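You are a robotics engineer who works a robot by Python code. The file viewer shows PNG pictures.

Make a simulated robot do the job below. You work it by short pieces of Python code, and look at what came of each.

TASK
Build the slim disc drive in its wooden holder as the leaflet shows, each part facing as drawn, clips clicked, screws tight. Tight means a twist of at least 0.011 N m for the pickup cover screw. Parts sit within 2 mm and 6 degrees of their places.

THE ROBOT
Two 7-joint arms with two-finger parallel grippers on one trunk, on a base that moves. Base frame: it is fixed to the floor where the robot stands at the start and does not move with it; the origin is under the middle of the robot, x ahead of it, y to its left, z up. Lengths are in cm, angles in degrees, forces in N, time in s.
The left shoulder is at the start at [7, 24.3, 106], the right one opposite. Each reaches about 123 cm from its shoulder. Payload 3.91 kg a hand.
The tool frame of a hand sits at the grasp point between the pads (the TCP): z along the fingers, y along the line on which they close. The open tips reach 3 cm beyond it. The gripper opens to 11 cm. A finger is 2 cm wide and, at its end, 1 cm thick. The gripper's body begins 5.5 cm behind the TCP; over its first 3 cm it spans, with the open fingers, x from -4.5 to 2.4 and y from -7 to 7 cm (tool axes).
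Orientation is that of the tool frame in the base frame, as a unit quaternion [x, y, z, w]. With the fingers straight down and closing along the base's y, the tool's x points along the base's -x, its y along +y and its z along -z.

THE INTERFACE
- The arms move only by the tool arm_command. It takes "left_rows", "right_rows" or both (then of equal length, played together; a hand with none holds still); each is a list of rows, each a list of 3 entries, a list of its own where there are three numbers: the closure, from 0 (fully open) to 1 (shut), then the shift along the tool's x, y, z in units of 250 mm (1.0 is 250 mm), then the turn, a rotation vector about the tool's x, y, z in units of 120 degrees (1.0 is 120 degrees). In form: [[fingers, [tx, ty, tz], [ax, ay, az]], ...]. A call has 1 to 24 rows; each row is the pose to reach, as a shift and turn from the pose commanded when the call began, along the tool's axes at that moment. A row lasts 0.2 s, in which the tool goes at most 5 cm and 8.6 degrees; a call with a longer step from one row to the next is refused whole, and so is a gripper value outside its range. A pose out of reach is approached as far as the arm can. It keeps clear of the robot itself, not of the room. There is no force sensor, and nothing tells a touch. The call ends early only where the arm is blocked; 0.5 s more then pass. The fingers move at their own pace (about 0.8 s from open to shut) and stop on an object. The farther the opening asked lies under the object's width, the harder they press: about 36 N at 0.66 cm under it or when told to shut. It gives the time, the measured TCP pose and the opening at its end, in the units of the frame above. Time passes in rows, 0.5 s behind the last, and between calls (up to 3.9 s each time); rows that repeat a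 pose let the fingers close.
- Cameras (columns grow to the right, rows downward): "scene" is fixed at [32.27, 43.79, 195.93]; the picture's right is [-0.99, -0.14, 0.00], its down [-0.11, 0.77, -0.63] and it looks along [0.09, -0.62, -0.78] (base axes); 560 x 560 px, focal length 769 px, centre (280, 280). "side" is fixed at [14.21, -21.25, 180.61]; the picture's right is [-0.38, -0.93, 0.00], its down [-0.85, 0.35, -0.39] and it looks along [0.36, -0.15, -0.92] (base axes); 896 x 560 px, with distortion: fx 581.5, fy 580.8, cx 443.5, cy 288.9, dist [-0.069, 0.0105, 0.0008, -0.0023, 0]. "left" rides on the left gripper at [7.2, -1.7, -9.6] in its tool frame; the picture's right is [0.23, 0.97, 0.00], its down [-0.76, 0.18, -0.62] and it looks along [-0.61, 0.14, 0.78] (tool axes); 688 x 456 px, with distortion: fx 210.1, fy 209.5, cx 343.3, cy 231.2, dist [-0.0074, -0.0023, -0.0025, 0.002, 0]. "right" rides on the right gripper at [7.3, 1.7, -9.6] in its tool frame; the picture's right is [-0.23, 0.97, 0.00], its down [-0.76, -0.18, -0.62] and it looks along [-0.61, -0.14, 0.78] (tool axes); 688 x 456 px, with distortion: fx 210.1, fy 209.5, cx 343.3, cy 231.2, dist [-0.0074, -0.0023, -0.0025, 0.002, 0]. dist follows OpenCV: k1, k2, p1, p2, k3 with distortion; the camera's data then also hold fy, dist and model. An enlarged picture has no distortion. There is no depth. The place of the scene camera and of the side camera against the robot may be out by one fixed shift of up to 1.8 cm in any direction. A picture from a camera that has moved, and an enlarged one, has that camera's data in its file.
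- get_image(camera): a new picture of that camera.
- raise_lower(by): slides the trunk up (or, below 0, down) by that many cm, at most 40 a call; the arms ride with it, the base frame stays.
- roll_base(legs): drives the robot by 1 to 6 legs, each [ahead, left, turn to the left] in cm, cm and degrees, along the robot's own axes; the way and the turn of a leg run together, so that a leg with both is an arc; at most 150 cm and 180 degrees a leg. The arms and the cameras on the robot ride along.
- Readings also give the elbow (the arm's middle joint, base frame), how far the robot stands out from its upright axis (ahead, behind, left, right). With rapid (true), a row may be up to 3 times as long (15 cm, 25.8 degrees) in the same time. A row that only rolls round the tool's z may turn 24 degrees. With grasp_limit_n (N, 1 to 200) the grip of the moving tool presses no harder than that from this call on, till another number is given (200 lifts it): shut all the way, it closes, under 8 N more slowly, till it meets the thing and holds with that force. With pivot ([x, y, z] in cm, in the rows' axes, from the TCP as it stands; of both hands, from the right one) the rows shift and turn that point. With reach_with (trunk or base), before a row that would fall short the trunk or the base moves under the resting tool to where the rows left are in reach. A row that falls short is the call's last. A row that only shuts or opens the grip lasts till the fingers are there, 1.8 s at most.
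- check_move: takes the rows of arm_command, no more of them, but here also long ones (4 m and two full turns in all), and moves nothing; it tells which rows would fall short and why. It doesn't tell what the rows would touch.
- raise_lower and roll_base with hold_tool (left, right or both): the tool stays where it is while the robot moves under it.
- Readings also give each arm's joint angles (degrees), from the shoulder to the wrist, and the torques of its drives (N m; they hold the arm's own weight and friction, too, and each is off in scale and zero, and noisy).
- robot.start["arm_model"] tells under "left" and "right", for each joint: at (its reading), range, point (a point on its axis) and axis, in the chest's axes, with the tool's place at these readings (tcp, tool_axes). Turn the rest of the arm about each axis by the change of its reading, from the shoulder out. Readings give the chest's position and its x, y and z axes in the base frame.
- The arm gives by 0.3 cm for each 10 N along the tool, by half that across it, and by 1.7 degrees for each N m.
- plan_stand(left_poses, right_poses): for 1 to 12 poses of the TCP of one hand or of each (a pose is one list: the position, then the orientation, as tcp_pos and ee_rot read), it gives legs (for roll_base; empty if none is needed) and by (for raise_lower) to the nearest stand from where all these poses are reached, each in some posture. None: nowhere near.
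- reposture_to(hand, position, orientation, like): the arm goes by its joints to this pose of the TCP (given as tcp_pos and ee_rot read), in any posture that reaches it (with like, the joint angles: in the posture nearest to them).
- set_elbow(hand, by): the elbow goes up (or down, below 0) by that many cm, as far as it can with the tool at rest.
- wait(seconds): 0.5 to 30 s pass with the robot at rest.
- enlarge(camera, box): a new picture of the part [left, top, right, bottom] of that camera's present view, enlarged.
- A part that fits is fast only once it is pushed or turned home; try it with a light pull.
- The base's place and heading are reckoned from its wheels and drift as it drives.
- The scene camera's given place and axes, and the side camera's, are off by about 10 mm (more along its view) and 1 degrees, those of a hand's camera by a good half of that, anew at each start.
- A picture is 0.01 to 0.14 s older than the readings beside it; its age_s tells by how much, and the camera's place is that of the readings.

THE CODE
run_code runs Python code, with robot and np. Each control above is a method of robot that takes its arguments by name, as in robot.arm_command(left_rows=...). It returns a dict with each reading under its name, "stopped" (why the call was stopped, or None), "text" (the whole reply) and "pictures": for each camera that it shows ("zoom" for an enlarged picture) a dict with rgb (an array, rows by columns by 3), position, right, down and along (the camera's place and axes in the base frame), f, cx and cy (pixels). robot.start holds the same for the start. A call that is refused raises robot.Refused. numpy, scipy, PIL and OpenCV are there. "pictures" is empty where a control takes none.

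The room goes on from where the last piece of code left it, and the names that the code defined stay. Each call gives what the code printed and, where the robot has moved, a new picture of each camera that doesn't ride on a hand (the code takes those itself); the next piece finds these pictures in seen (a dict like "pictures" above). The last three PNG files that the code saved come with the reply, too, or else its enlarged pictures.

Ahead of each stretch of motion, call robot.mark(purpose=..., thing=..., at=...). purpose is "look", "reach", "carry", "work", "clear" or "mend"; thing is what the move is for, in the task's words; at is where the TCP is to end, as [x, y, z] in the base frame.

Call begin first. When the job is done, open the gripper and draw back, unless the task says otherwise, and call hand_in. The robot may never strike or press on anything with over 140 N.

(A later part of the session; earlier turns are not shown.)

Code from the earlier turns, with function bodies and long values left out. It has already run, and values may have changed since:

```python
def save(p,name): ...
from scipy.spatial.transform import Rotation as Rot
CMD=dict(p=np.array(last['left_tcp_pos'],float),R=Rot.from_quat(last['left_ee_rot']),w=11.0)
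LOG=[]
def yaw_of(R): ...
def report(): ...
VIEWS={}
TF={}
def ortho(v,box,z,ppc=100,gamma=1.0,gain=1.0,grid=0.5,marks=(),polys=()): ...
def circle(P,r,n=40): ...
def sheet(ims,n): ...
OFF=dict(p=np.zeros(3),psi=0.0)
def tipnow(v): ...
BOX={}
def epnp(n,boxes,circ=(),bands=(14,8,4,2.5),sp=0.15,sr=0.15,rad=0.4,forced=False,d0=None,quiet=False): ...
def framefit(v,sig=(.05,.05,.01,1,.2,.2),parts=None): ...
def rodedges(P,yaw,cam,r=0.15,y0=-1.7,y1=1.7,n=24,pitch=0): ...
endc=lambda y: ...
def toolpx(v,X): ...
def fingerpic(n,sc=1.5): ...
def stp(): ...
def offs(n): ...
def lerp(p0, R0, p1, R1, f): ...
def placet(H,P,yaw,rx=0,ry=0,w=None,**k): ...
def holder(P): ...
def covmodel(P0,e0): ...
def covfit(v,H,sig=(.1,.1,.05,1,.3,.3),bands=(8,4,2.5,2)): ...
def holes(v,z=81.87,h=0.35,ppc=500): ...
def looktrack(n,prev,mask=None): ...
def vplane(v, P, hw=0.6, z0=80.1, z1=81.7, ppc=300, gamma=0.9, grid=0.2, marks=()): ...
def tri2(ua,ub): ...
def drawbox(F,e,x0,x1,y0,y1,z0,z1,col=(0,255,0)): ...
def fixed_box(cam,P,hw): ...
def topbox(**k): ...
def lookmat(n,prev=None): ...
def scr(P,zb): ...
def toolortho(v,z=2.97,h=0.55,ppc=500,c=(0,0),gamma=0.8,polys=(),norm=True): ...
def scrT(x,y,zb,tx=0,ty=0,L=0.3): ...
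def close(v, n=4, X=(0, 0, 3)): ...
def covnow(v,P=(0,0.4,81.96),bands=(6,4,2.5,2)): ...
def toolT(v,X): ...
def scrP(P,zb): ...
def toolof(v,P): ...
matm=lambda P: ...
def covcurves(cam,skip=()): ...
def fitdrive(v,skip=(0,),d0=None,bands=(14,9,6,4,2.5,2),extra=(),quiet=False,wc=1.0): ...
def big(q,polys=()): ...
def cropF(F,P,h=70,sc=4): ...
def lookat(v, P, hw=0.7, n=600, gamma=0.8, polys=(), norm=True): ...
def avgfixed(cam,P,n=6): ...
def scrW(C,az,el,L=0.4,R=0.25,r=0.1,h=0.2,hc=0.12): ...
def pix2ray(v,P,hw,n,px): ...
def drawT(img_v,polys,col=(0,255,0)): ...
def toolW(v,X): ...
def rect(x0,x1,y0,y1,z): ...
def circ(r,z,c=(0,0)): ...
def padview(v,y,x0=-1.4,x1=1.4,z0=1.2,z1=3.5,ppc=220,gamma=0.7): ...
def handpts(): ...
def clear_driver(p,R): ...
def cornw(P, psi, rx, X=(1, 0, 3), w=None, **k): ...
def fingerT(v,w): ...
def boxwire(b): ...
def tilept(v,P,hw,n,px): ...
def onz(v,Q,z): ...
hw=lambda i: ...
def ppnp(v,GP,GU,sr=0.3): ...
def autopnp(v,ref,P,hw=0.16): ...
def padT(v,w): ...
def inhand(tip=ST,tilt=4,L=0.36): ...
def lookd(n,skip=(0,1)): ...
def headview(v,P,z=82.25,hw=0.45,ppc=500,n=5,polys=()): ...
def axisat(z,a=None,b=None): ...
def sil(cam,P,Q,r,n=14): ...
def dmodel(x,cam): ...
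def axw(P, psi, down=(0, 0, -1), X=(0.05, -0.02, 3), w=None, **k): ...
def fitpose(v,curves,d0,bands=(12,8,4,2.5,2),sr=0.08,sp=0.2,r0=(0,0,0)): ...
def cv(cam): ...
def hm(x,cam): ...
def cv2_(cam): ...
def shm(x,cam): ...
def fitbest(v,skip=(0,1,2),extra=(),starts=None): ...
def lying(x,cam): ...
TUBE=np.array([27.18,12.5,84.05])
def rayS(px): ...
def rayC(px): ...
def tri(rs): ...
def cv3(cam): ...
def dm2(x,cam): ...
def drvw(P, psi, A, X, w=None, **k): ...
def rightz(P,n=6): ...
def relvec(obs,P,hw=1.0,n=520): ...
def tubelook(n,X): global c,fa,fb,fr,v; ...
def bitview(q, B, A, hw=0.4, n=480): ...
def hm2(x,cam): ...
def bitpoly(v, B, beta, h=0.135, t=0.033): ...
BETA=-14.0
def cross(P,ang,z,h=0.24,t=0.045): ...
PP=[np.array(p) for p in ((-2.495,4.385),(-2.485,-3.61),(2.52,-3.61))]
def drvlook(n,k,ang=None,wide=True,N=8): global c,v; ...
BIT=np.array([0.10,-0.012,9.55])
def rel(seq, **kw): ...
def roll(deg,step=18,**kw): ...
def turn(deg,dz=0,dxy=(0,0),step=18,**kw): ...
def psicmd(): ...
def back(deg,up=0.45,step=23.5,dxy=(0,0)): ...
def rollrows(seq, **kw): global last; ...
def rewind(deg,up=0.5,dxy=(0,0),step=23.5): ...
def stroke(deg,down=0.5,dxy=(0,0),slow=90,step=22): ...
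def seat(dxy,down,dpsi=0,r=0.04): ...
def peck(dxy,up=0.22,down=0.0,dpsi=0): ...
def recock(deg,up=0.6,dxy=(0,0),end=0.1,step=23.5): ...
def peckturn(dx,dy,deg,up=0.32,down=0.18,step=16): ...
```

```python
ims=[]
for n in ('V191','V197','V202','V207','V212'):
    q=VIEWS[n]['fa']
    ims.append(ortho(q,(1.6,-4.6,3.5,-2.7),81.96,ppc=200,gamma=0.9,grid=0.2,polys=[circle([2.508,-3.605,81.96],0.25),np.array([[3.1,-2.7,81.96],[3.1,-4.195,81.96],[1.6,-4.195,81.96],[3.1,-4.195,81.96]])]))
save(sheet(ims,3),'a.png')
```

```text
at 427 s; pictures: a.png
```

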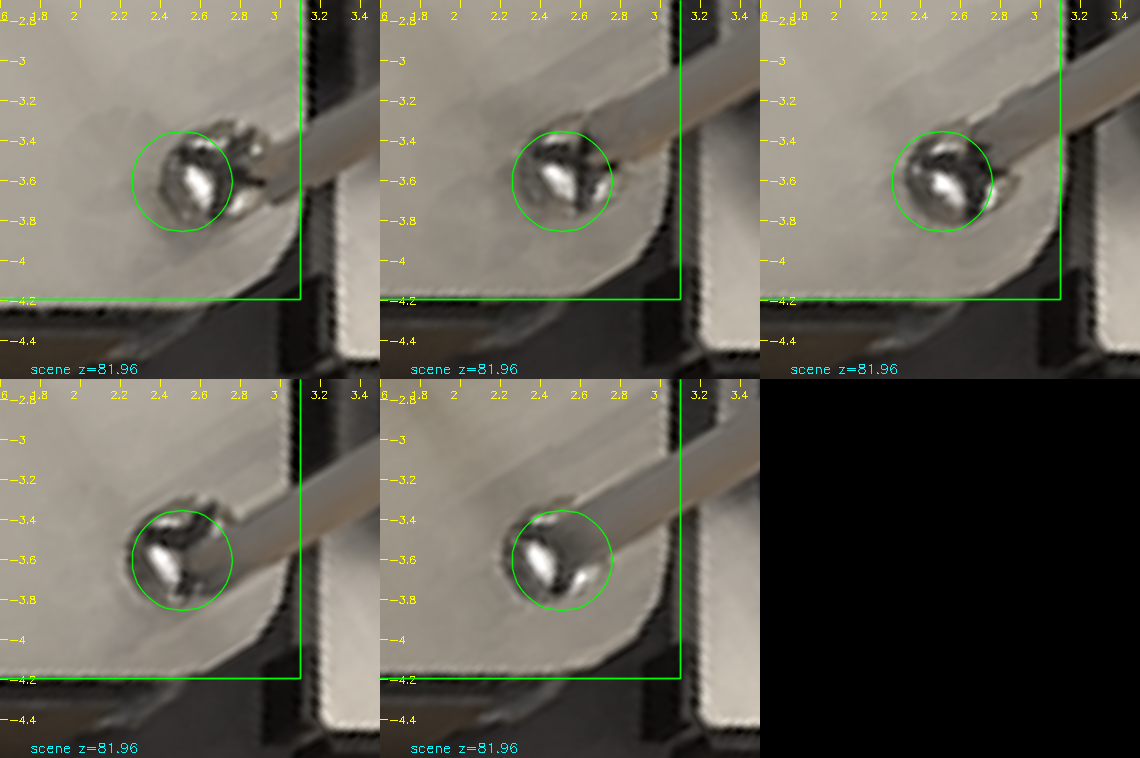

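```python
recock(180,up=0.65,end=0.12)
OFF.update(p=np.array([-0.1,-0.17,0.35]))
drvlook('V213',2,-15)
```

```text
t 429.6 tcp [ 39.39 -32.72  91.6 ] yaw 63.34 w 1.61 | meas-cmd [-0.025  0.022  0.26 ] rot [-0.098 -0.06   0.116] | elbow [67.02, 8.43, 120.12] q [89.0, 9.2, -101.7, 119.3, -97.2, 80.0, 12.7] tq [49.8, -0.4, 25.02, 6.97, -0.05, 0.24, -0.43]
V213 n 478 med 0.38 inl 0.92 tip [ 2.431 -3.656 88.597] psi 88.54 axis [-0.012  0.26 ] off [-0.094 -0.174  0.257] rot [-0.003 -0.18  -0.078]
  bit [ 2.53  -3.617 82.047] bit-cmd [-0.095 -0.144  0.257] true-read [-0.088 -0.147 -0.003]
  bit-screw [ 0.022 -0.012 -0.263]
at 430 s; pictures: scene, side, b.png
```

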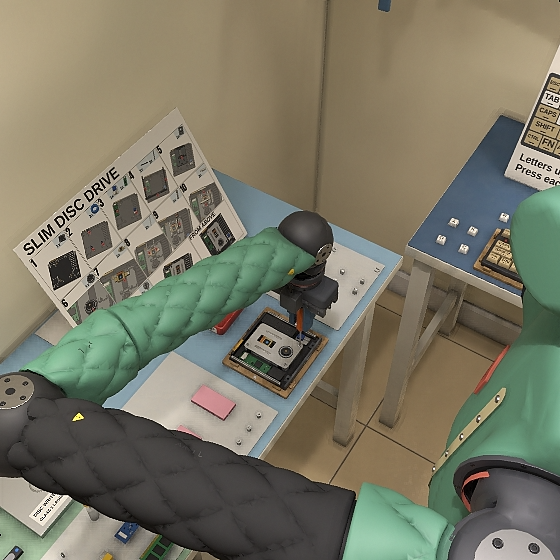

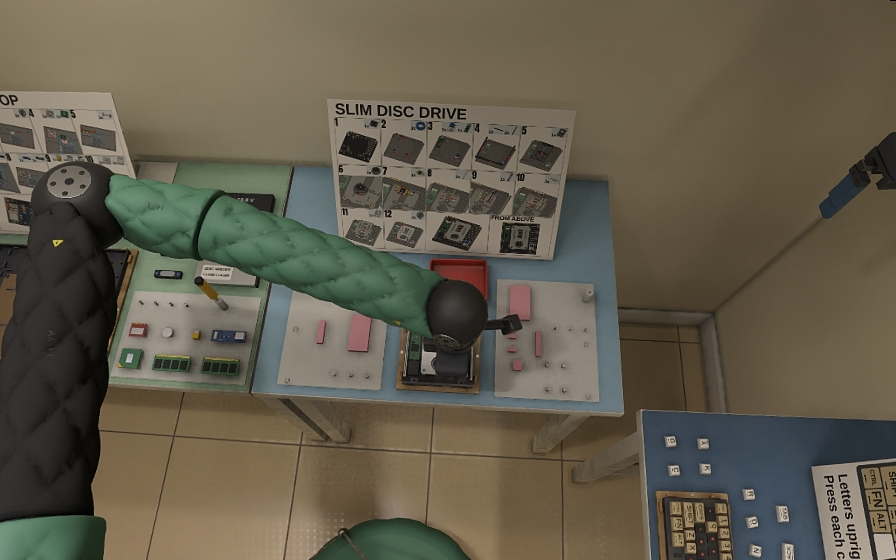

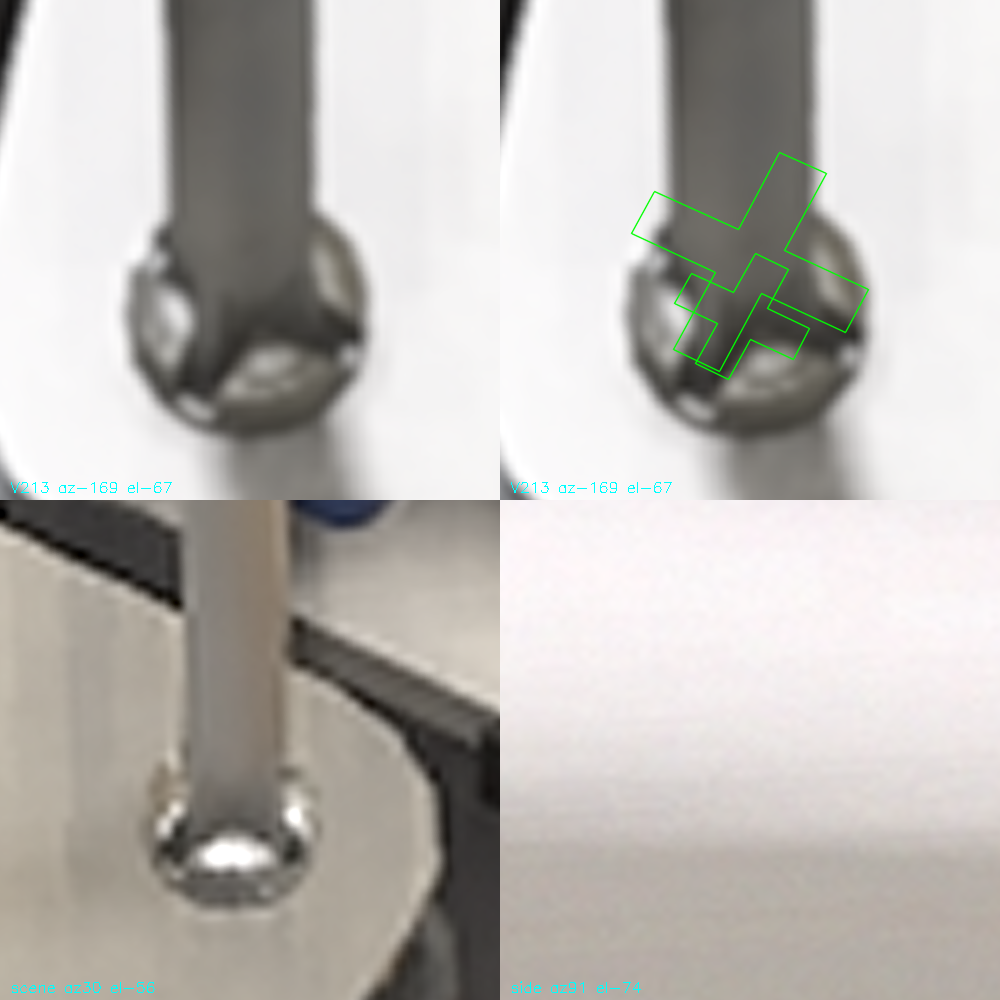

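```python
rollrows([(0,0,-0.14,4)]+[(0,0,-0.14,a) for a in (16,28,40)])
OFF.update(p=np.array([-0.1,-0.1,0.4]))
drvlook('V214',2)
```

```text
t 430.8 tcp [ 39.41 -32.75  91.6 ] yaw 23.54 w 1.62 | meas-cmd [-0.005 -0.008  0.4  ] rot [0.089 0.135 0.315] | elbow [67.17, 8.57, 121.19] q [90.3, 8.9, -102.7, 119.2, -96.4, 78.7, -27.0] tq [50.88, 0.2, 24.57, 4.35, -0.6, -0.11, -0.26]
V214 n 417 med 0.24 inl 0.91 tip [ 2.445 -3.557 88.643] psi 49.26 axis [ 0.091 -0.158] off [-0.08  -0.075  0.443] rot [-0.102  0.046  0.443]
  bit [ 2.539 -3.632 82.093] bit-cmd [-0.069 -0.092  0.443] true-read [-0.088 -0.066  0.043]
  bit-screw [ 0.031 -0.027 -0.217]
at 431 s; pictures: scene, side, b.png
```

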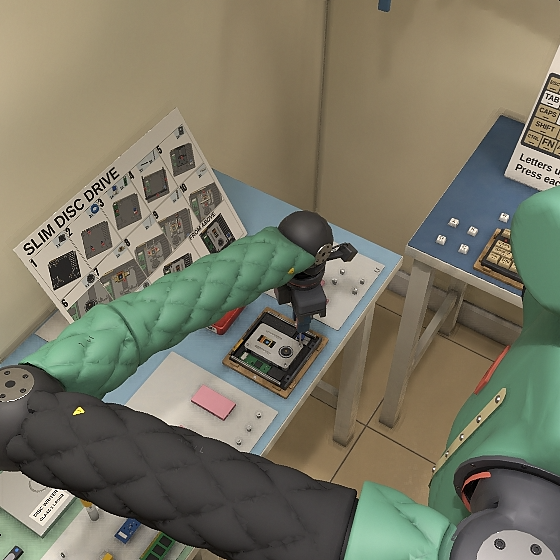

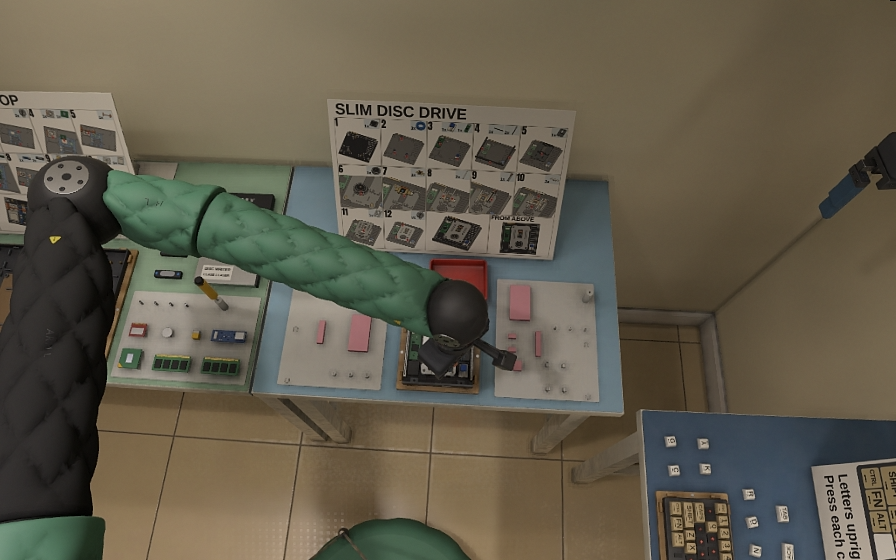

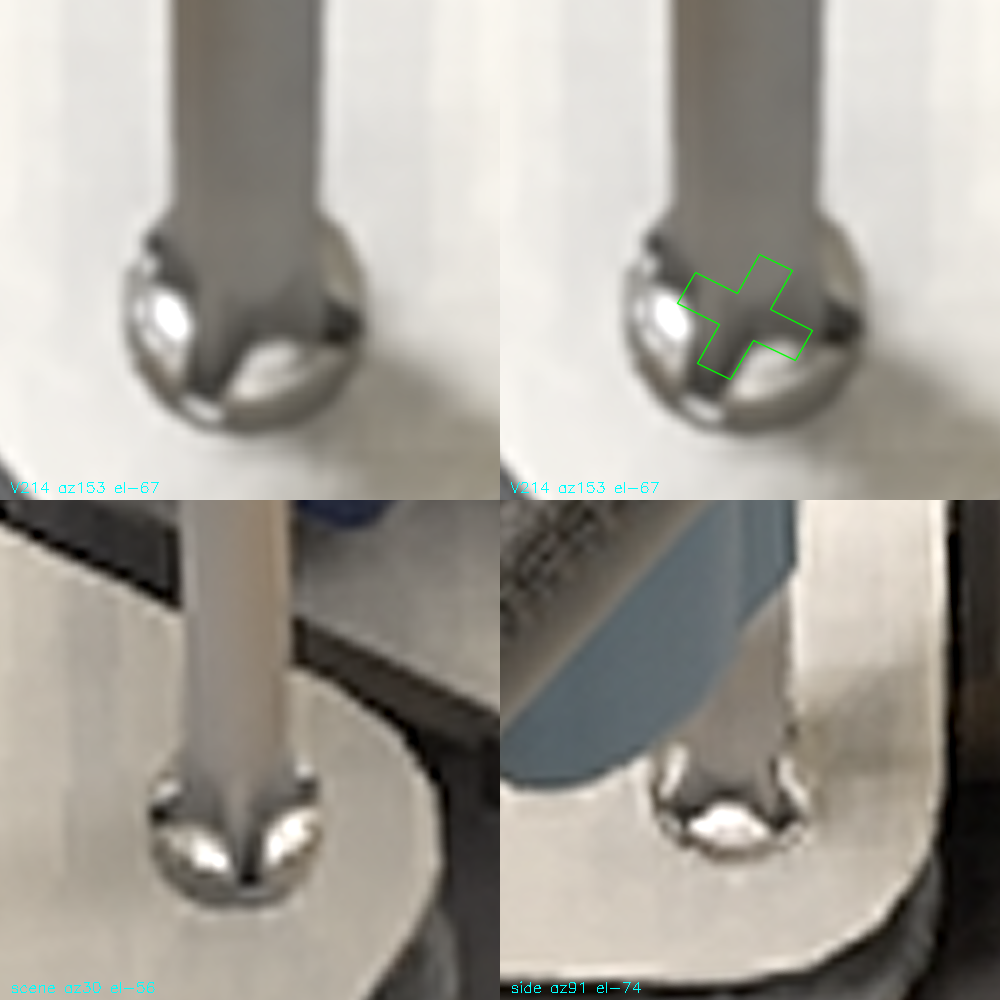

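```python
rollrows([(0,0,0,a) for a in (10,20,30)])
drvlook('V215',2)
```

```text
t 431.7 tcp [ 39.38 -32.76  91.6 ] yaw -6.31 w 1.61 | meas-cmd [-0.035 -0.018  0.4  ] rot [ 0.108 -0.121  0.465] | elbow [66.72, 7.86, 122.56] q [91.7, 8.5, -103.9, 119.2, -95.7, 77.3, -56.7] tq [48.39, 0.06, 21.4, 5.32, -0.18, 0.14, -0.44]
V215 n 443 med 0.22 inl 0.81 tip [ 2.483 -3.554 88.596] psi 19.28 axis [-0.101  0.129] off [-0.042 -0.072  0.396] rot [-0.072 -0.04   0.316]
  bit [ 2.515 -3.63  82.046] bit-cmd [-0.052 -0.057  0.396] true-read [-0.065 -0.051 -0.004]
  bit-screw [ 0.007 -0.025 -0.264]
at 432 s; pictures: scene, side, b.png
```

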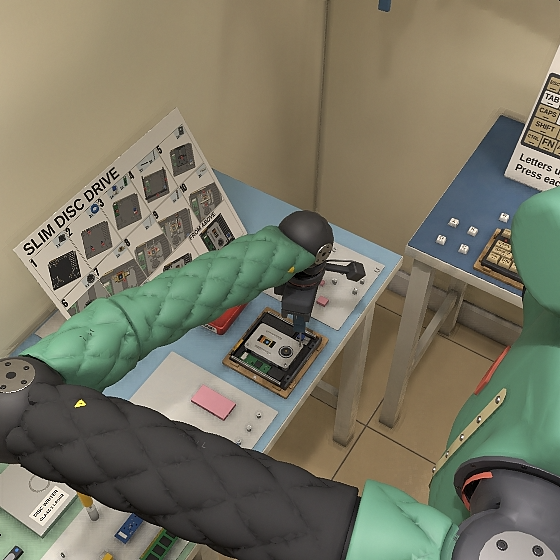

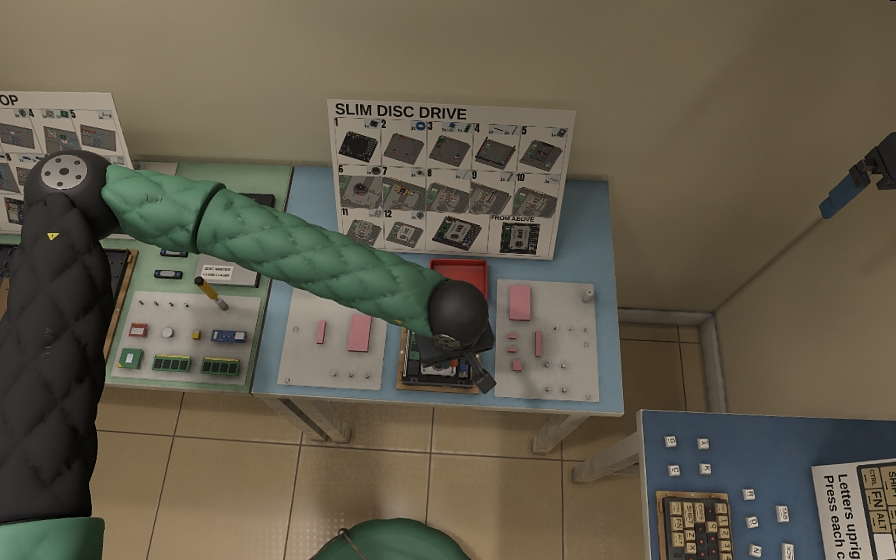

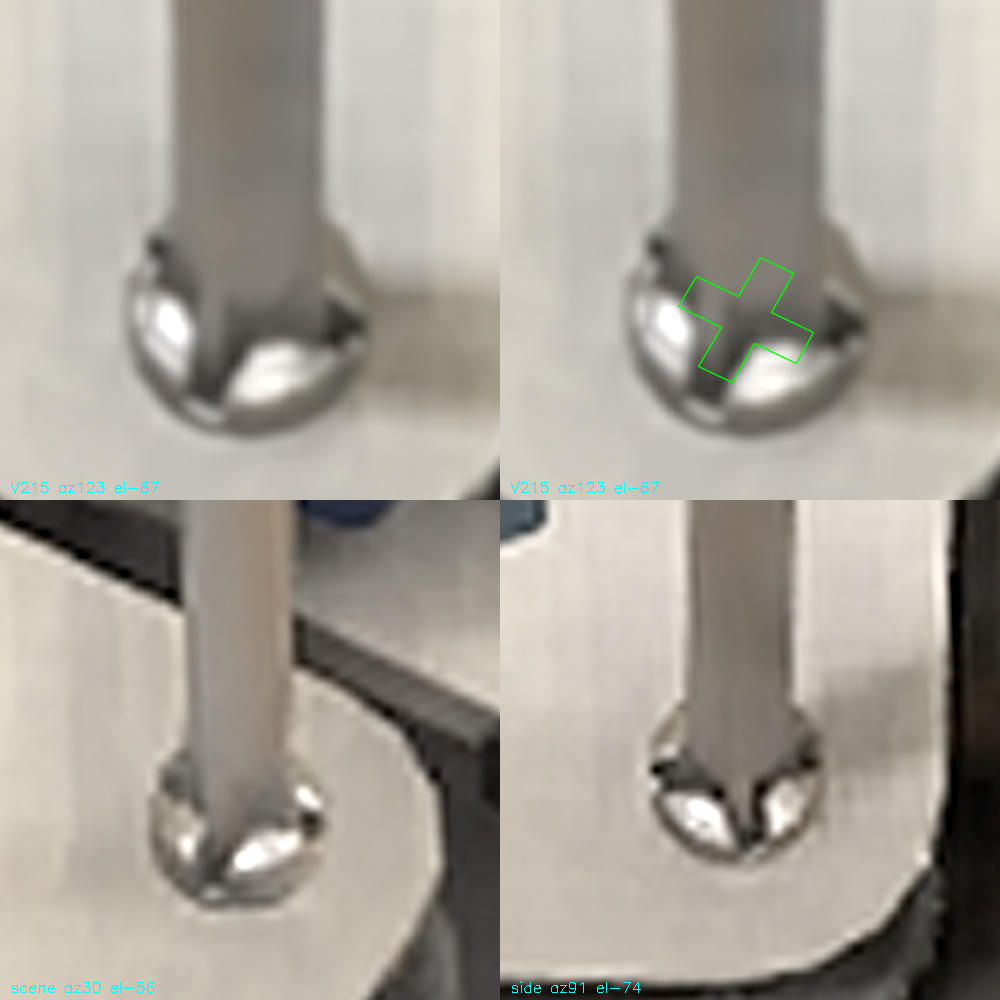

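```python
rollrows([(0,0,0,a) for a in (12.5,25,37.5,50)])
OFF.update(p=np.array([0.0,-0.06,0.4]))
drvlook('V216',2)
```

```text
t 432.9 tcp [ 39.41 -32.73  91.59] yaw -56.21 w 1.61 | meas-cmd [-0.005  0.012  0.39 ] rot [-0.093  0.311  0.568] | elbow [66.82, 7.68, 124.15] q [93.6, 8.2, -105.1, 119.3, -94.3, 75.3, -106.6] tq [42.87, 0.03, 14.59, 5.49, -0.43, 0.27, -0.5]
V216 n 508 med 0.23 inl 0.87 tip [ 2.534 -3.522 88.591] psi -30.73 axis [ 0.068 -0.143] off [ 0.01  -0.04   0.391] rot [ 0.094 -0.152  0.202]
  bit [ 2.501 -3.63  82.041] bit-cmd [ 0.019 -0.056  0.391] true-read [ 0.007 -0.017  0.001]
  bit-screw [-0.007 -0.025 -0.269]
at 433 s; pictures: scene, side, b.png
```

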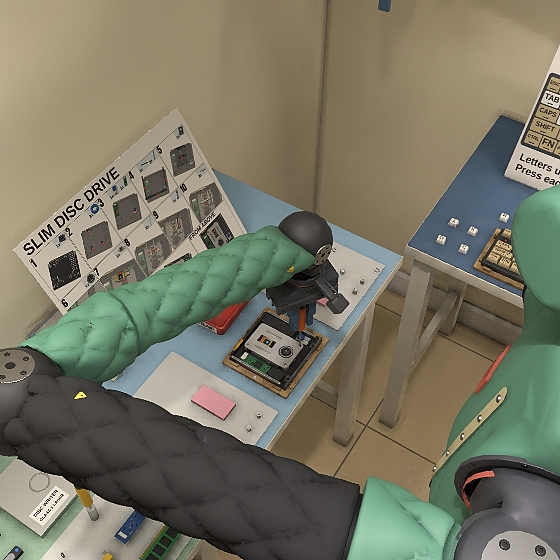

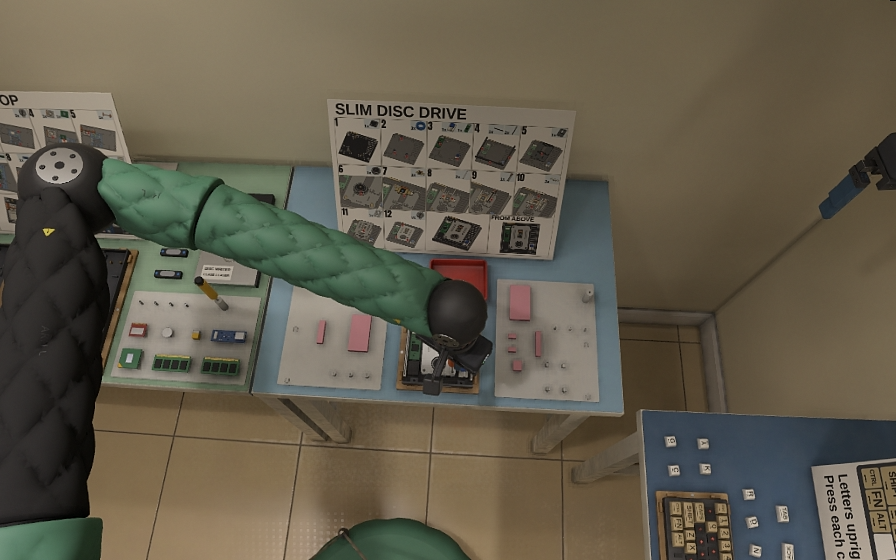

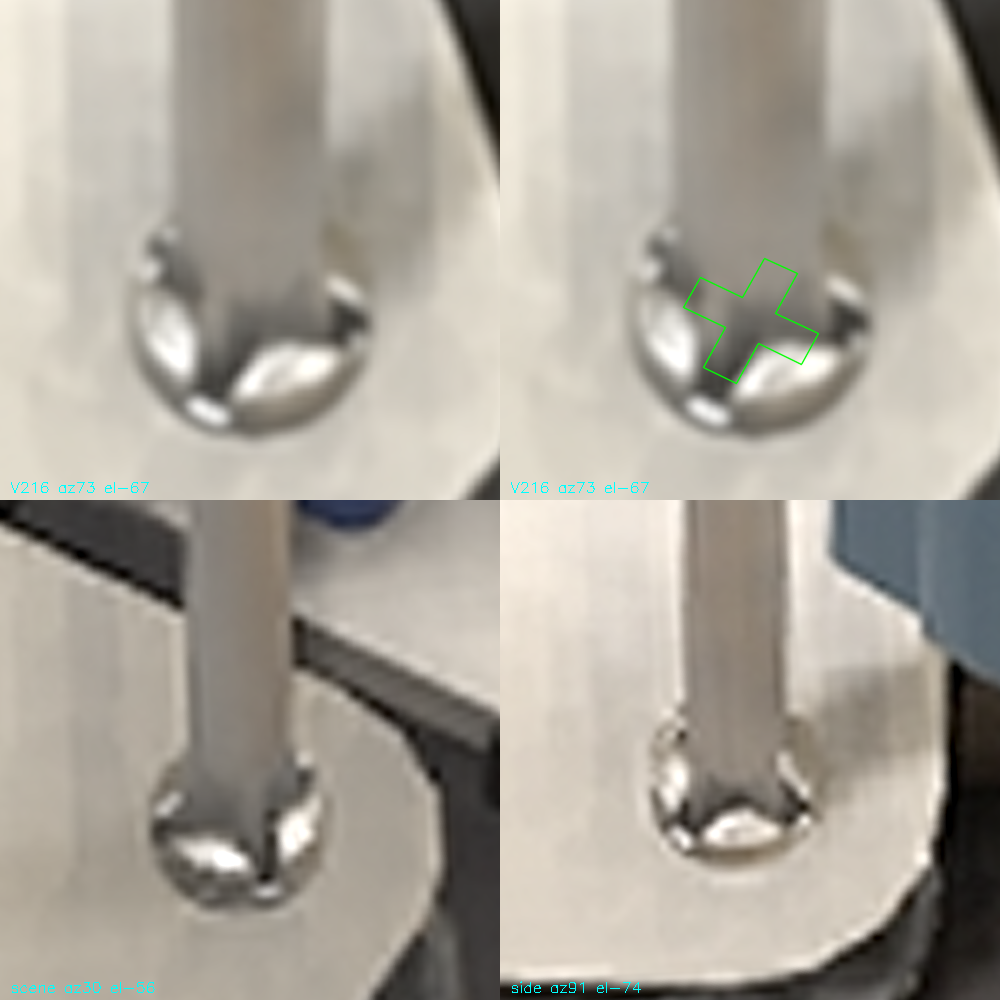

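```python
print(list(BOX.keys())[:20])
def matpose(n):
    q=dict(VIEWS[n]); VIEWS['tmp']=q; d0=np.r_[q['tp']-q['tcp'],np.degrees((q['tR']*q['R'].inv()).as_rotvec())]
    a=(yaw_of(q['tR'])-TF['yaw']); t0=tipnow(q); b0=toolT(q,BIT)
    bs=[b for b in ('matR','matL','bS','bC2','bP') if b in BOX]
    epnp('tmp',bs,[],sr=0.4,bands=(12,8,4,2.5,2),d0=d0,quiet=True)
    cm=yaw_of(q['cmd'][1])-TF['yaw']
    print(n,'psi-cmd (mat) %.2f'%((yaw_of(q['tR'])-TF['yaw']-cm+180)%360-180),'tray yaw %.2f'%((yaw_of(q['tR'])-TF['yaw']-a+180)%360-180),'tray shift',np.round(toolT(q,BIT)-b0,2))
for n in ['V%d'%i for i in (194,195,196,200,205,206,208,209,210,211,212,213,214,215,216)]: matpose(n)
def hv(n):
    q=VIEWS[n]['close']; o=toolortho(q,z=9.4,h=0.36,c=(BIT[0]-0.02,BIT[1]),ppc=750,gamma=1.0); return o
save(sheet([hv(n) for n in ('V195','V211','V212','V213','V214','V215','V216')],4),'a.png')
```

```text
['pcb', 'conn', 'chip', 'pink', 'lplate', 'lever', 'frame', 'matL', 'base', 'gold', 'matR', 'lever2', 'lplate2', 'pcb2', 'chip2', 'conn2', 'bez', 'lug1', 'lug2', 'rail1']
V194 psi-cmd (mat) -0.20 tray yaw -0.15 tray shift [-0.04 -0.    0.09]
V195 psi-cmd (mat) 0.09 tray yaw -0.22 tray shift [-0.02 -0.02  0.04]
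V196 psi-cmd (mat) 0.02 tray yaw -0.17 tray shift [-0.06 -0.02  0.03]
V200 psi-cmd (mat) 0.17 tray yaw -0.04 tray shift [0.01 0.02 0.03]
V205 psi-cmd (mat) 0.01 tray yaw -0.08 tray shift [ 0.01 -0.03 -0.02]
V206 psi-cmd (mat) -0.05 tray yaw 0.13 tray shift [-0.01  0.01  0.14]
V208 psi-cmd (mat) 0.38 tray yaw 0.09 tray shift [-0.05  0.04  0.04]
V209 psi-cmd (mat) 0.33 tray yaw -0.01 tray shift [-0.07  0.04  0.01]
V210 psi-cmd (mat) 0.23 tray yaw -0.06 tray shift [-0.06  0.05  0.01]
V211 psi-cmd (mat) 0.04 tray yaw -0.10 tray shift [-0.06  0.01  0.05]
V212 psi-cmd (mat) 0.46 tray yaw -0.01 tray shift [-0.07  0.13  0.03]
V213 psi-cmd (mat) 0.02 tray yaw -0.02 tray shift [-0.06  0.04  0.07]
V214 psi-cmd (mat) 0.66 tray yaw -0.10 tray shift [-0.06  0.04 -0.03]
V215 psi-cmd (mat) 0.68 tray yaw -0.11 tray shift [-0.05  0.01  0.02]
V216 psi-cmd (mat) 0.55 tray yaw -0.22 tray shift [-0.05  0.    0.02]
at 433 s; pictures: a.png
```

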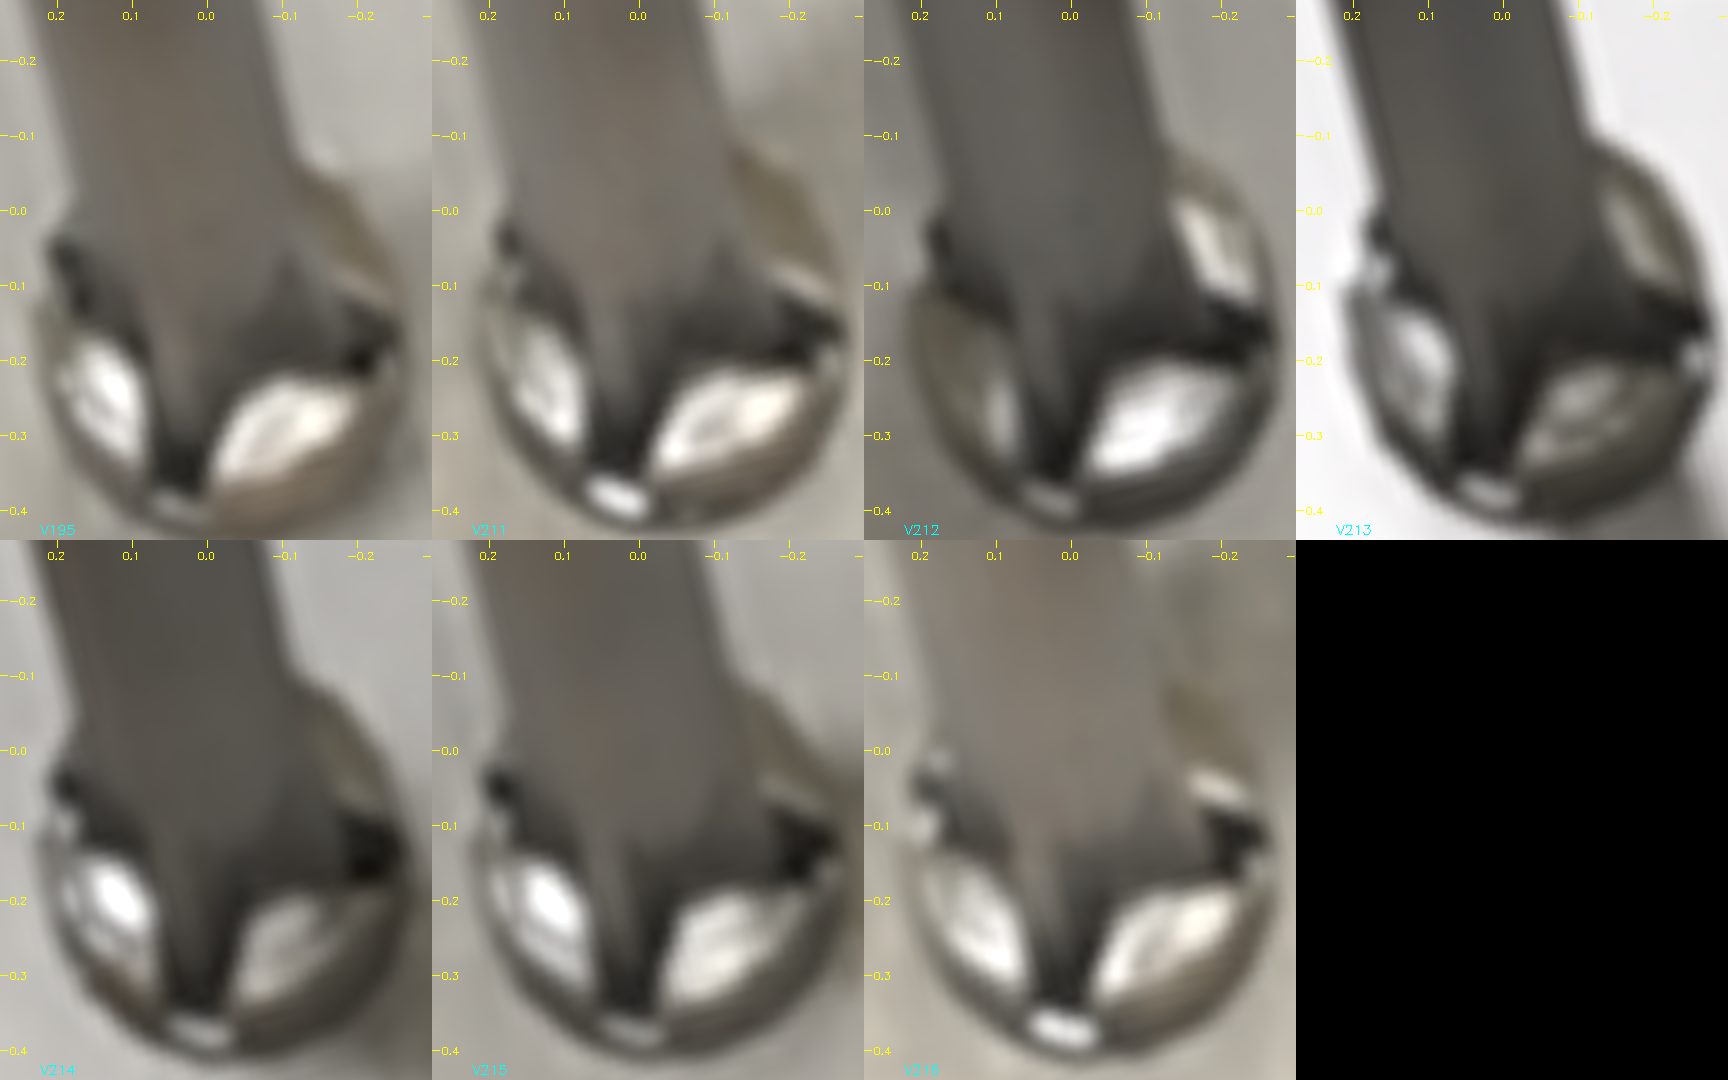

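```python
rollrows([(0,0,0,a) for a in (12,24,36,48,59)])
OFF.update(p=np.array([0.06,-0.08,0.4]))
drvlook('V217',2); matpose('V217')
save(sheet([hv(n) for n in ('V212','V215','V216','V217')],4),'a.png')
```

```text
t 434.3 tcp [ 39.36 -32.76  91.55] yaw -115.16 w 1.53 | meas-cmd [-0.055 -0.018  0.35 ] rot [0.036 0.158 0.611] | elbow [66.8, 7.41, 125.07] q [95.5, 7.8, -106.1, 119.4, -93.1, 73.7, -165.4] tq [48.63, -0.99, 21.66, 3.25, -0.74, 0.78, -0.61]
V217 n 504 med 0.29 inl 0.77 tip [ 2.614 -3.576 88.575] psi -89.52 axis [-0.134 -0.137] off [ 0.089 -0.093  0.375] rot [ 0.145 -0.092  0.374]
  bit [ 2.499 -3.604 82.026] bit-cmd [ 0.074 -0.111  0.376] true-read [ 0.048 -0.043  0.025]
  bit-screw [-0.009  0.001 -0.284]
V217 psi-cmd (mat) 0.69 tray yaw -0.29 tray shift [-0.08  0.05  0.06]
at 434 s; pictures: scene, side, b.png, a.png
```

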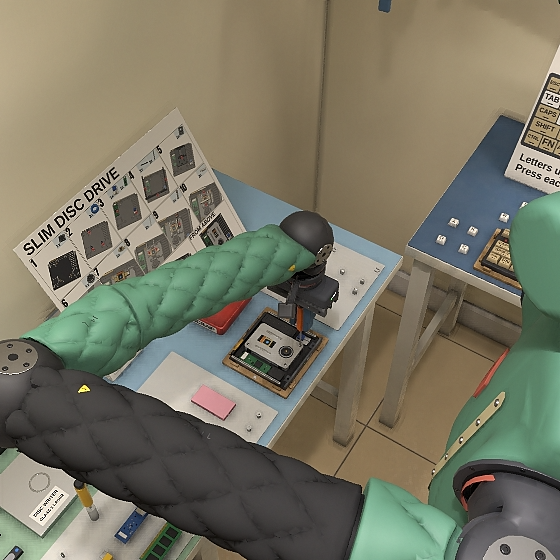

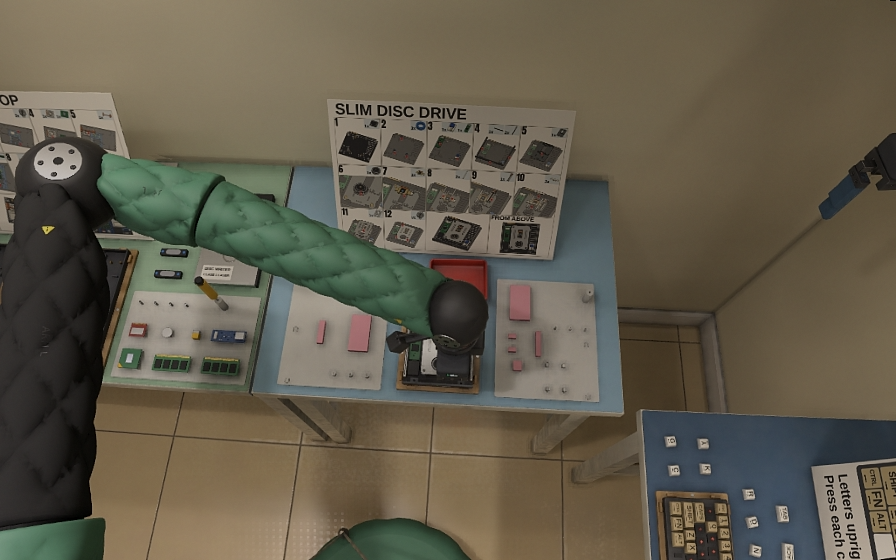

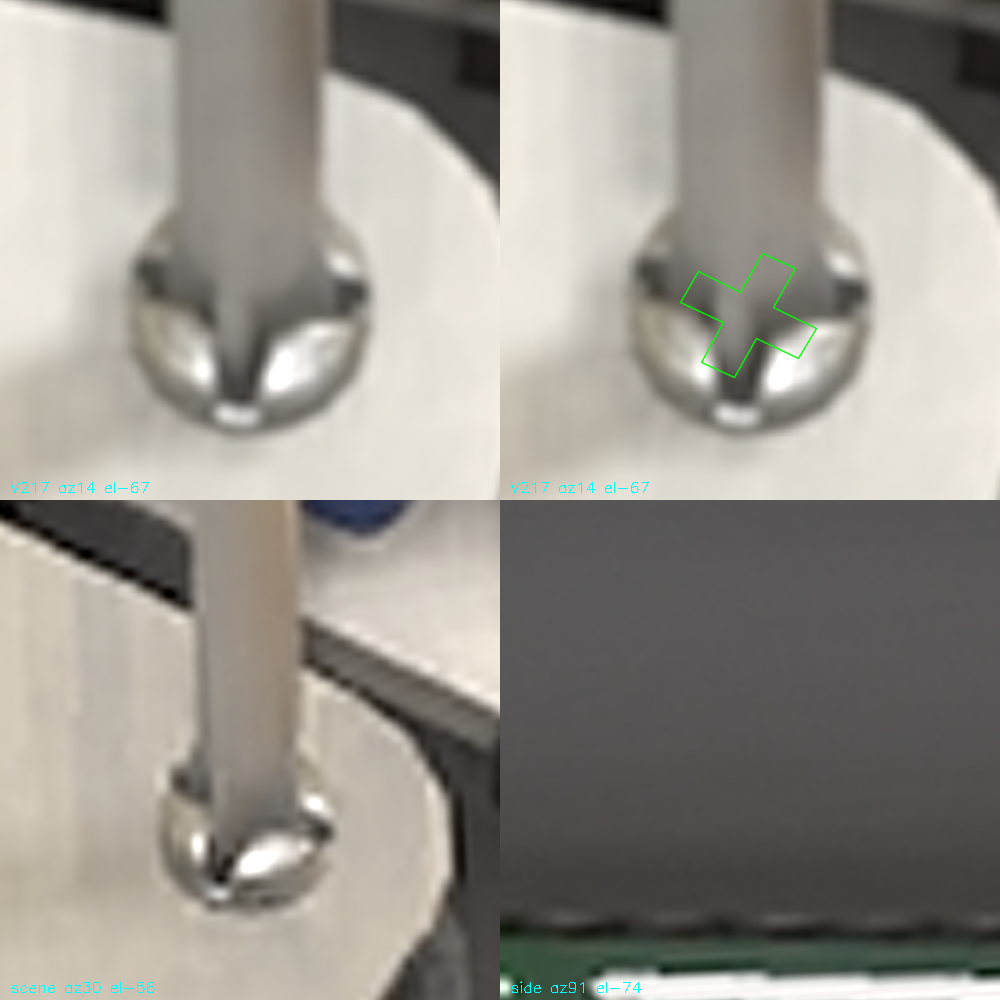

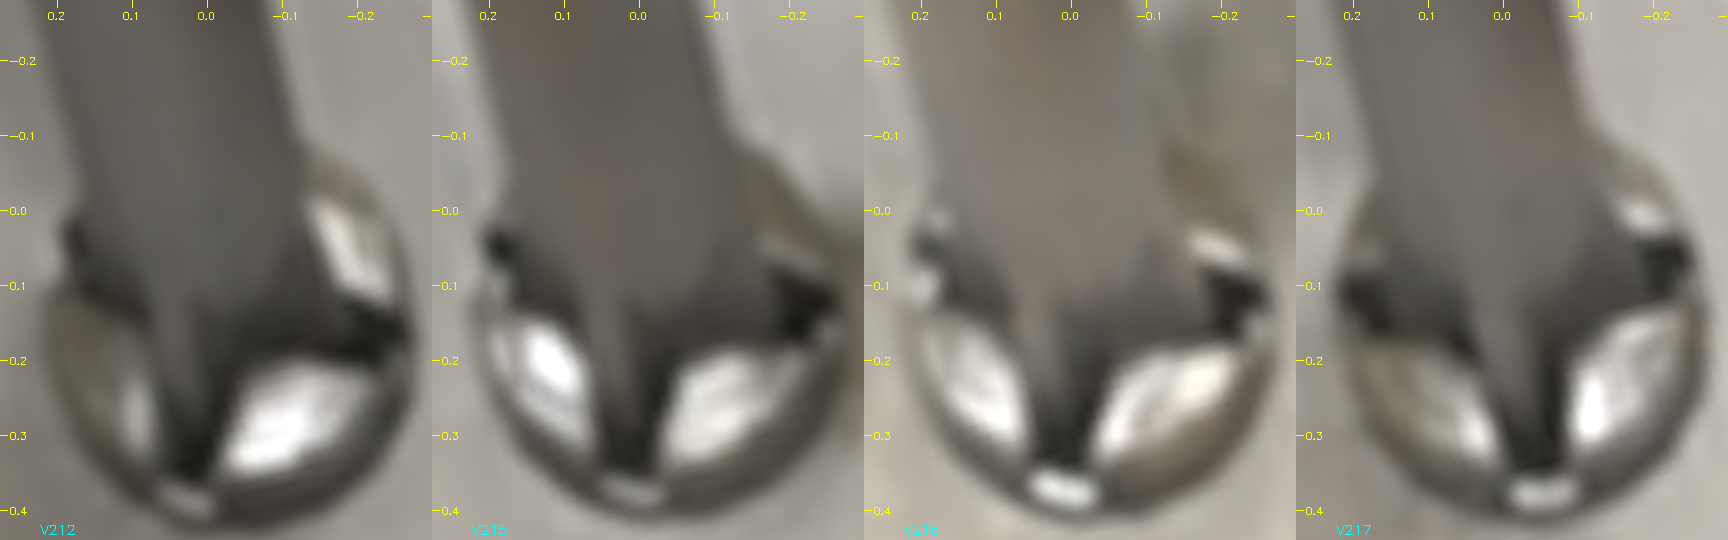

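```python
print(BIT,BETA,PP,TUBE,OFF,CMD)
report()
```

```text
[ 0.1   -0.012  9.55 ] -14.0 [array([-2.495,  4.385]), array([-2.485, -3.61 ]), array([ 2.508, -3.605])] [27.18 12.5  84.05] {'p': array([ 0.06, -0.08,  0.4 ]), 'psi': 0.0} {'p': array([ 39.415, -32.742,  91.2  ]), 'R': Rotation.from_matrix(array([[ 0.435,  0.901,  0.   ],
                            [ 0.901, -0.435,  0.   ],
                            [ 0.   ,  0.   , -1.   ]])), 'w': 0.7}
t 434.3 tcp [ 39.36 -32.76  91.55] yaw -115.16 w 1.53 | meas-cmd [-0.055 -0.018  0.35 ] rot [0.036 0.158 0.611] | elbow [66.8, 7.41, 125.07] q [95.5, 7.8, -106.1, 119.4, -93.1, 73.7, -165.4] tq [48.63, -0.99, 21.66, 3.25, -0.74, 0.78, -0.61]
at 434 s; pictures: none, as the robot has not moved
```

```python
BETA=0.0
drvlook('V218',2,ang=6)
print(psicmd())
```

```text
V218 n 502 med 0.30 inl 0.77 tip [ 2.614 -3.577 88.575] psi -89.52 axis [-0.135 -0.128] off [ 0.089 -0.095  0.375] rot [ 0.142 -0.101  0.374]
  bit [ 2.499 -3.605 82.025] bit-cmd [ 0.074 -0.111  0.375] true-read [ 0.048 -0.045  0.025]
  bit-screw [-0.009  0.    -0.285]
-90.49999999999994
at 434 s; pictures: b.png
```

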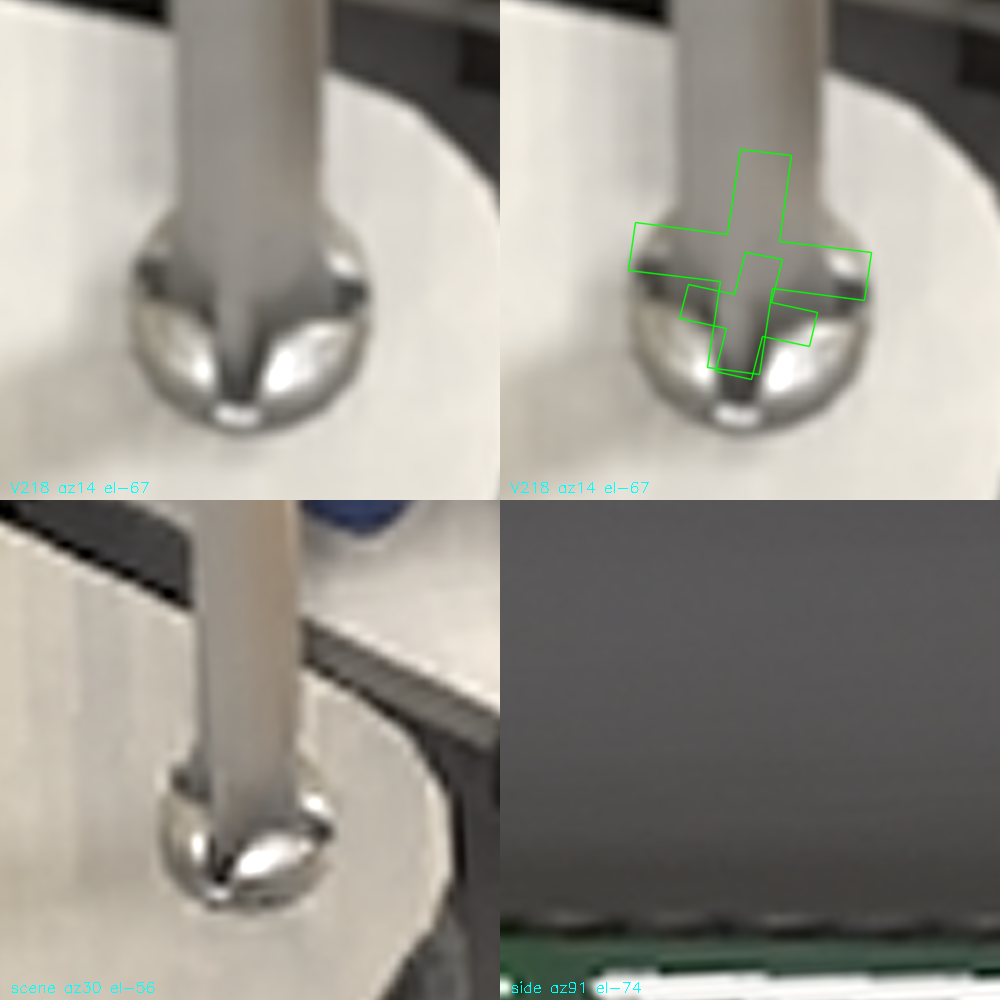

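```python
for p,R,w,r in LOG[-30:]:
    Rm=Rot.from_quat(r['left_ee_rot']) if 'left_ee_rot' in r else None
    if Rm is None: print(r.keys()); break
    e=np.degrees((Rm*R.inv()).as_rotvec())
    print(r['t'],'psi %.1f'%((yaw_of(R)-TF['yaw']+100)%360-100),'dz %.2f'%(r['left_tcp_pos'][2]-p[2]),'z %.2f'%(r['left_tcp_pos'][2]-9.55),'rot',np.round(e,2),'tq',r['left_joint torques'][4:],'q7',r['left_joint angles'][6],'w',[r[k] for k in r if 'open' in k and 'left' in k])
```

```text
377.2 psi 210.0 dz 0.37 z 80.53 rot [-0.    0.11  0.09] tq [-0.32, 0.05, -0.44] q7 113.9 w []
378.4 psi 210.0 dz 0.22 z 80.38 rot [0.11 0.12 0.09] tq [-0.42, 0.16, -0.45] q7 113.9 w []
379.9 psi 210.0 dz 0.25 z 85.01 rot [0.11 0.23 0.09] tq [-0.08, 0.5, -0.42] q7 114.3 w []
382.9 psi 179.0 dz 0.35 z 82.78 rot [-0.06  0.25  0.26] tq [-0.37, -0.01, -0.46] q7 101.8 w []
383.6 psi 179.0 dz 0.49 z 82.45 rot [-0.06  0.25  0.26] tq [-0.53, 0.08, -0.41] q7 101.6 w []
384.4 psi 179.0 dz 0.41 z 82.37 rot [-0.15  0.39  0.26] tq [-0.52, 0.15, -0.27] q7 101.4 w []
386.2 psi 89.0 dz 0.35 z 82.31 rot [ 0.06 -0.1  -0.23] tq [-0.18, 0.5, -0.44] q7 12.3 w []
387.9 psi -1.0 dz 0.49 z 82.30 rot [0.14 0.09 0.04] tq [-0.8, 0.13, -0.29] q7 -77.1 w []
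389.3 psi -83.0 dz 0.49 z 82.30 rot [-0.04  0.25 -0.03] tq [-0.34, 1.17, -0.35] q7 -158.7 w []
393.0 psi 245.0 dz 0.37 z 82.68 rot [0.14 0.29 0.04] tq [-0.2, 0.32, -0.43] q7 166.4 w []
397.1 psi -83.0 dz 0.53 z 82.34 rot [0.19 0.13 0.04] tq [-0.65, 0.06, -0.29] q7 -158.5 w []
400.6 psi 221.0 dz 0.11 z 82.34 rot [-0.   -0.    0.14] tq [-0.13, 0.48, -0.42] q7 143.4 w []
402.7 psi 111.0 dz 0.55 z 82.32 rot [0.49 0.14 0.3 ] tq [-0.34, -0.12, -0.25] q7 34.6 w []
405.1 psi -89.0 dz 0.48 z 82.25 rot [ 0.48  0.31 -0.06] tq [-0.49, -0.08, -0.48] q7 -164.7 w []
409.1 psi 188.0 dz 0.10 z 82.42 rot [ 0.34 -0.05 -0.11] tq [-0.46, 0.14, -0.31] q7 110.1 w []
410.6 psi 190.5 dz 0.36 z 82.42 rot [-0.23  0.03 -0.16] tq [-0.11, 0.3, -0.32] q7 112.9 w []
411.4 psi 190.5 dz 0.40 z 82.41 rot [-0.33  0.16 -0.04] tq [-0.22, 0.54, -0.55] q7 112.8 w []
414.1 psi 50.5 dz 0.23 z 82.06 rot [-0.14  0.09 -0.16] tq [0.06, 0.2, -0.03] q7 -25.5 w []
416.3 psi -88.5 dz 0.32 z 82.12 rot [-0.19  0.29 -0.21] tq [-0.33, 0.72, -0.24] q7 -164.3 w []
419.6 psi 181.5 dz 0.40 z 82.30 rot [0.3  0.29 0.12] tq [-0.57, 0.29, -0.44] q7 104.2 w []
421.6 psi 121.5 dz 0.57 z 82.29 rot [-0.18  0.31  0.26] tq [-0.42, 0.52, -0.47] q7 45.2 w []
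422.4 psi 121.5 dz 0.46 z 82.23 rot [-0.33  0.14  0.42] tq [-0.36, 0.46, -0.38] q7 45.4 w []
424.1 psi 51.5 dz 0.54 z 82.21 rot [-0.22 -0.05  0.26] tq [-0.16, 0.24, -0.26] q7 -24.3 w []
425.4 psi -18.5 dz 0.54 z 82.21 rot [-0.36  0.02  0.09] tq [-0.15, 0.46, -0.4] q7 -94.0 w []
426.8 psi -91.5 dz 0.47 z 82.14 rot [0.04 0.16 0.37] tq [-0.74, 0.3, -0.19] q7 -166.6 w []
429.6 psi 88.5 dz 0.26 z 82.05 rot [-0.1  -0.06  0.12] tq [-0.05, 0.24, -0.43] q7 12.7 w []
430.8 psi 48.5 dz 0.40 z 82.05 rot [0.09 0.14 0.31] tq [-0.6, -0.11, -0.26] q7 -27.0 w []
431.7 psi 18.5 dz 0.40 z 82.05 rot [ 0.11 -0.12  0.46] tq [-0.18, 0.14, -0.44] q7 -56.7 w []
432.9 psi -31.5 dz 0.39 z 82.04 rot [-0.09  0.31  0.57] tq [-0.43, 0.27, -0.5] q7 -106.6 w []
434.3 psi -90.5 dz 0.35 z 82.00 rot [0.04 0.16 0.61] tq [-0.74, 0.78, -0.61] q7 -165.4 w []
at 434 s; pictures: none, as the robot has not moved
```

```python
def hop(k,psi,zend,off,up=1.5):
    OFF['p']=np.array(off,float)
    tg=axw(np.r_[PP[k],zend],psi,X=BIT); d=TF['R'].inv().apply(tg['p']-CMD['p']); deg=psi-psicmd()
    L=np.hypot(d[0],d[1]); m=max(3,int(np.ceil(L/2.2))+1); fr=(1-np.cos(np.pi*np.arange(1,m+1)/m))/2
    seq=[(0,0,0.35,-3),(0,0,up*0.8,-6)]+[(d[0]*f,d[1]*f,up,-6-8*(i+1)) for i,f in enumerate(fr)]
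    a0=6+8*m; n=int(np.ceil((deg-6-a0)/23.5))
    seq+=[(d[0],d[1],up,-(a0+(deg-6-a0)*(i+1)/n)) for i in range(n)]
    seq+=[(d[0],d[1],(up+d[2])/2,-deg),(d[0],d[1],d[2],-deg)]
    return seq,tg
seq,tg=hop(1,243,82.8,(-0.06,-0.18,0.15))
print(len(seq),np.round(seq,2)[[0,1,2,3,4,5,6,-3,-2,-1]])
print([ (j['range']) for j in robot.start['arm_model']['left']['joints']] if 'joints' in robot.start['arm_model']['left'] else robot.start['arm_model']['left'].keys())
robot.mark(purpose='carry',thing='screwdriver to the front left pickup cover screw',at=[float(x) for x in tg['p']])
rollrows(seq)
drvlook('V219',1,ang=-21)
```

```text
21 [[   0.      0.      0.35   -3.  ]
 [   0.      0.      1.2    -6.  ]
 [  -0.71    0.      1.5   -14.  ]
 [  -2.43    0.01    1.5   -22.  ]
 [  -4.14    0.01    1.5   -30.  ]
 [  -4.86    0.02    1.5   -38.  ]
 [  -4.86    0.02    1.5   -60.27]
 [  -4.86    0.02    1.5  -327.5 ]
 [  -4.86    0.02    1.25 -333.5 ]
 [  -4.86    0.02    1.   -333.5 ]]
dict_keys(['at', 'range', 'point', 'axis', 'slides', 'tcp', 'tool_axes'])
t 439.6 tcp [ 41.58 -28.15  92.43] yaw -142.44 w 1.53 | meas-cmd [0.076 0.209 0.23 ] rot [ 0.143  0.291 -0.168] | elbow [67.92, 14.41, 117.12] q [85.9, 15.5, -98.0, 123.5, -98.6, 84.5, 164.6] tq [54.37, -0.11, 27.74, 7.29, -0.65, 0.12, -0.44]
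V219 n 480 med 0.29 inl 0.82 tip [-2.415 -3.721 89.375] psi -116.99 axis [-0.13  -0.404] off [-0.084 -0.257  0.175] rot [0.148 0.018 0.174]
  bit [-2.524 -3.733 82.825] bit-cmd [-0.099 -0.303  0.175] true-read [ 0.138 -0.219 -0.055]
  bit-screw [-0.039 -0.123  0.515]
at 440 s; pictures: scene, side, b.png
```

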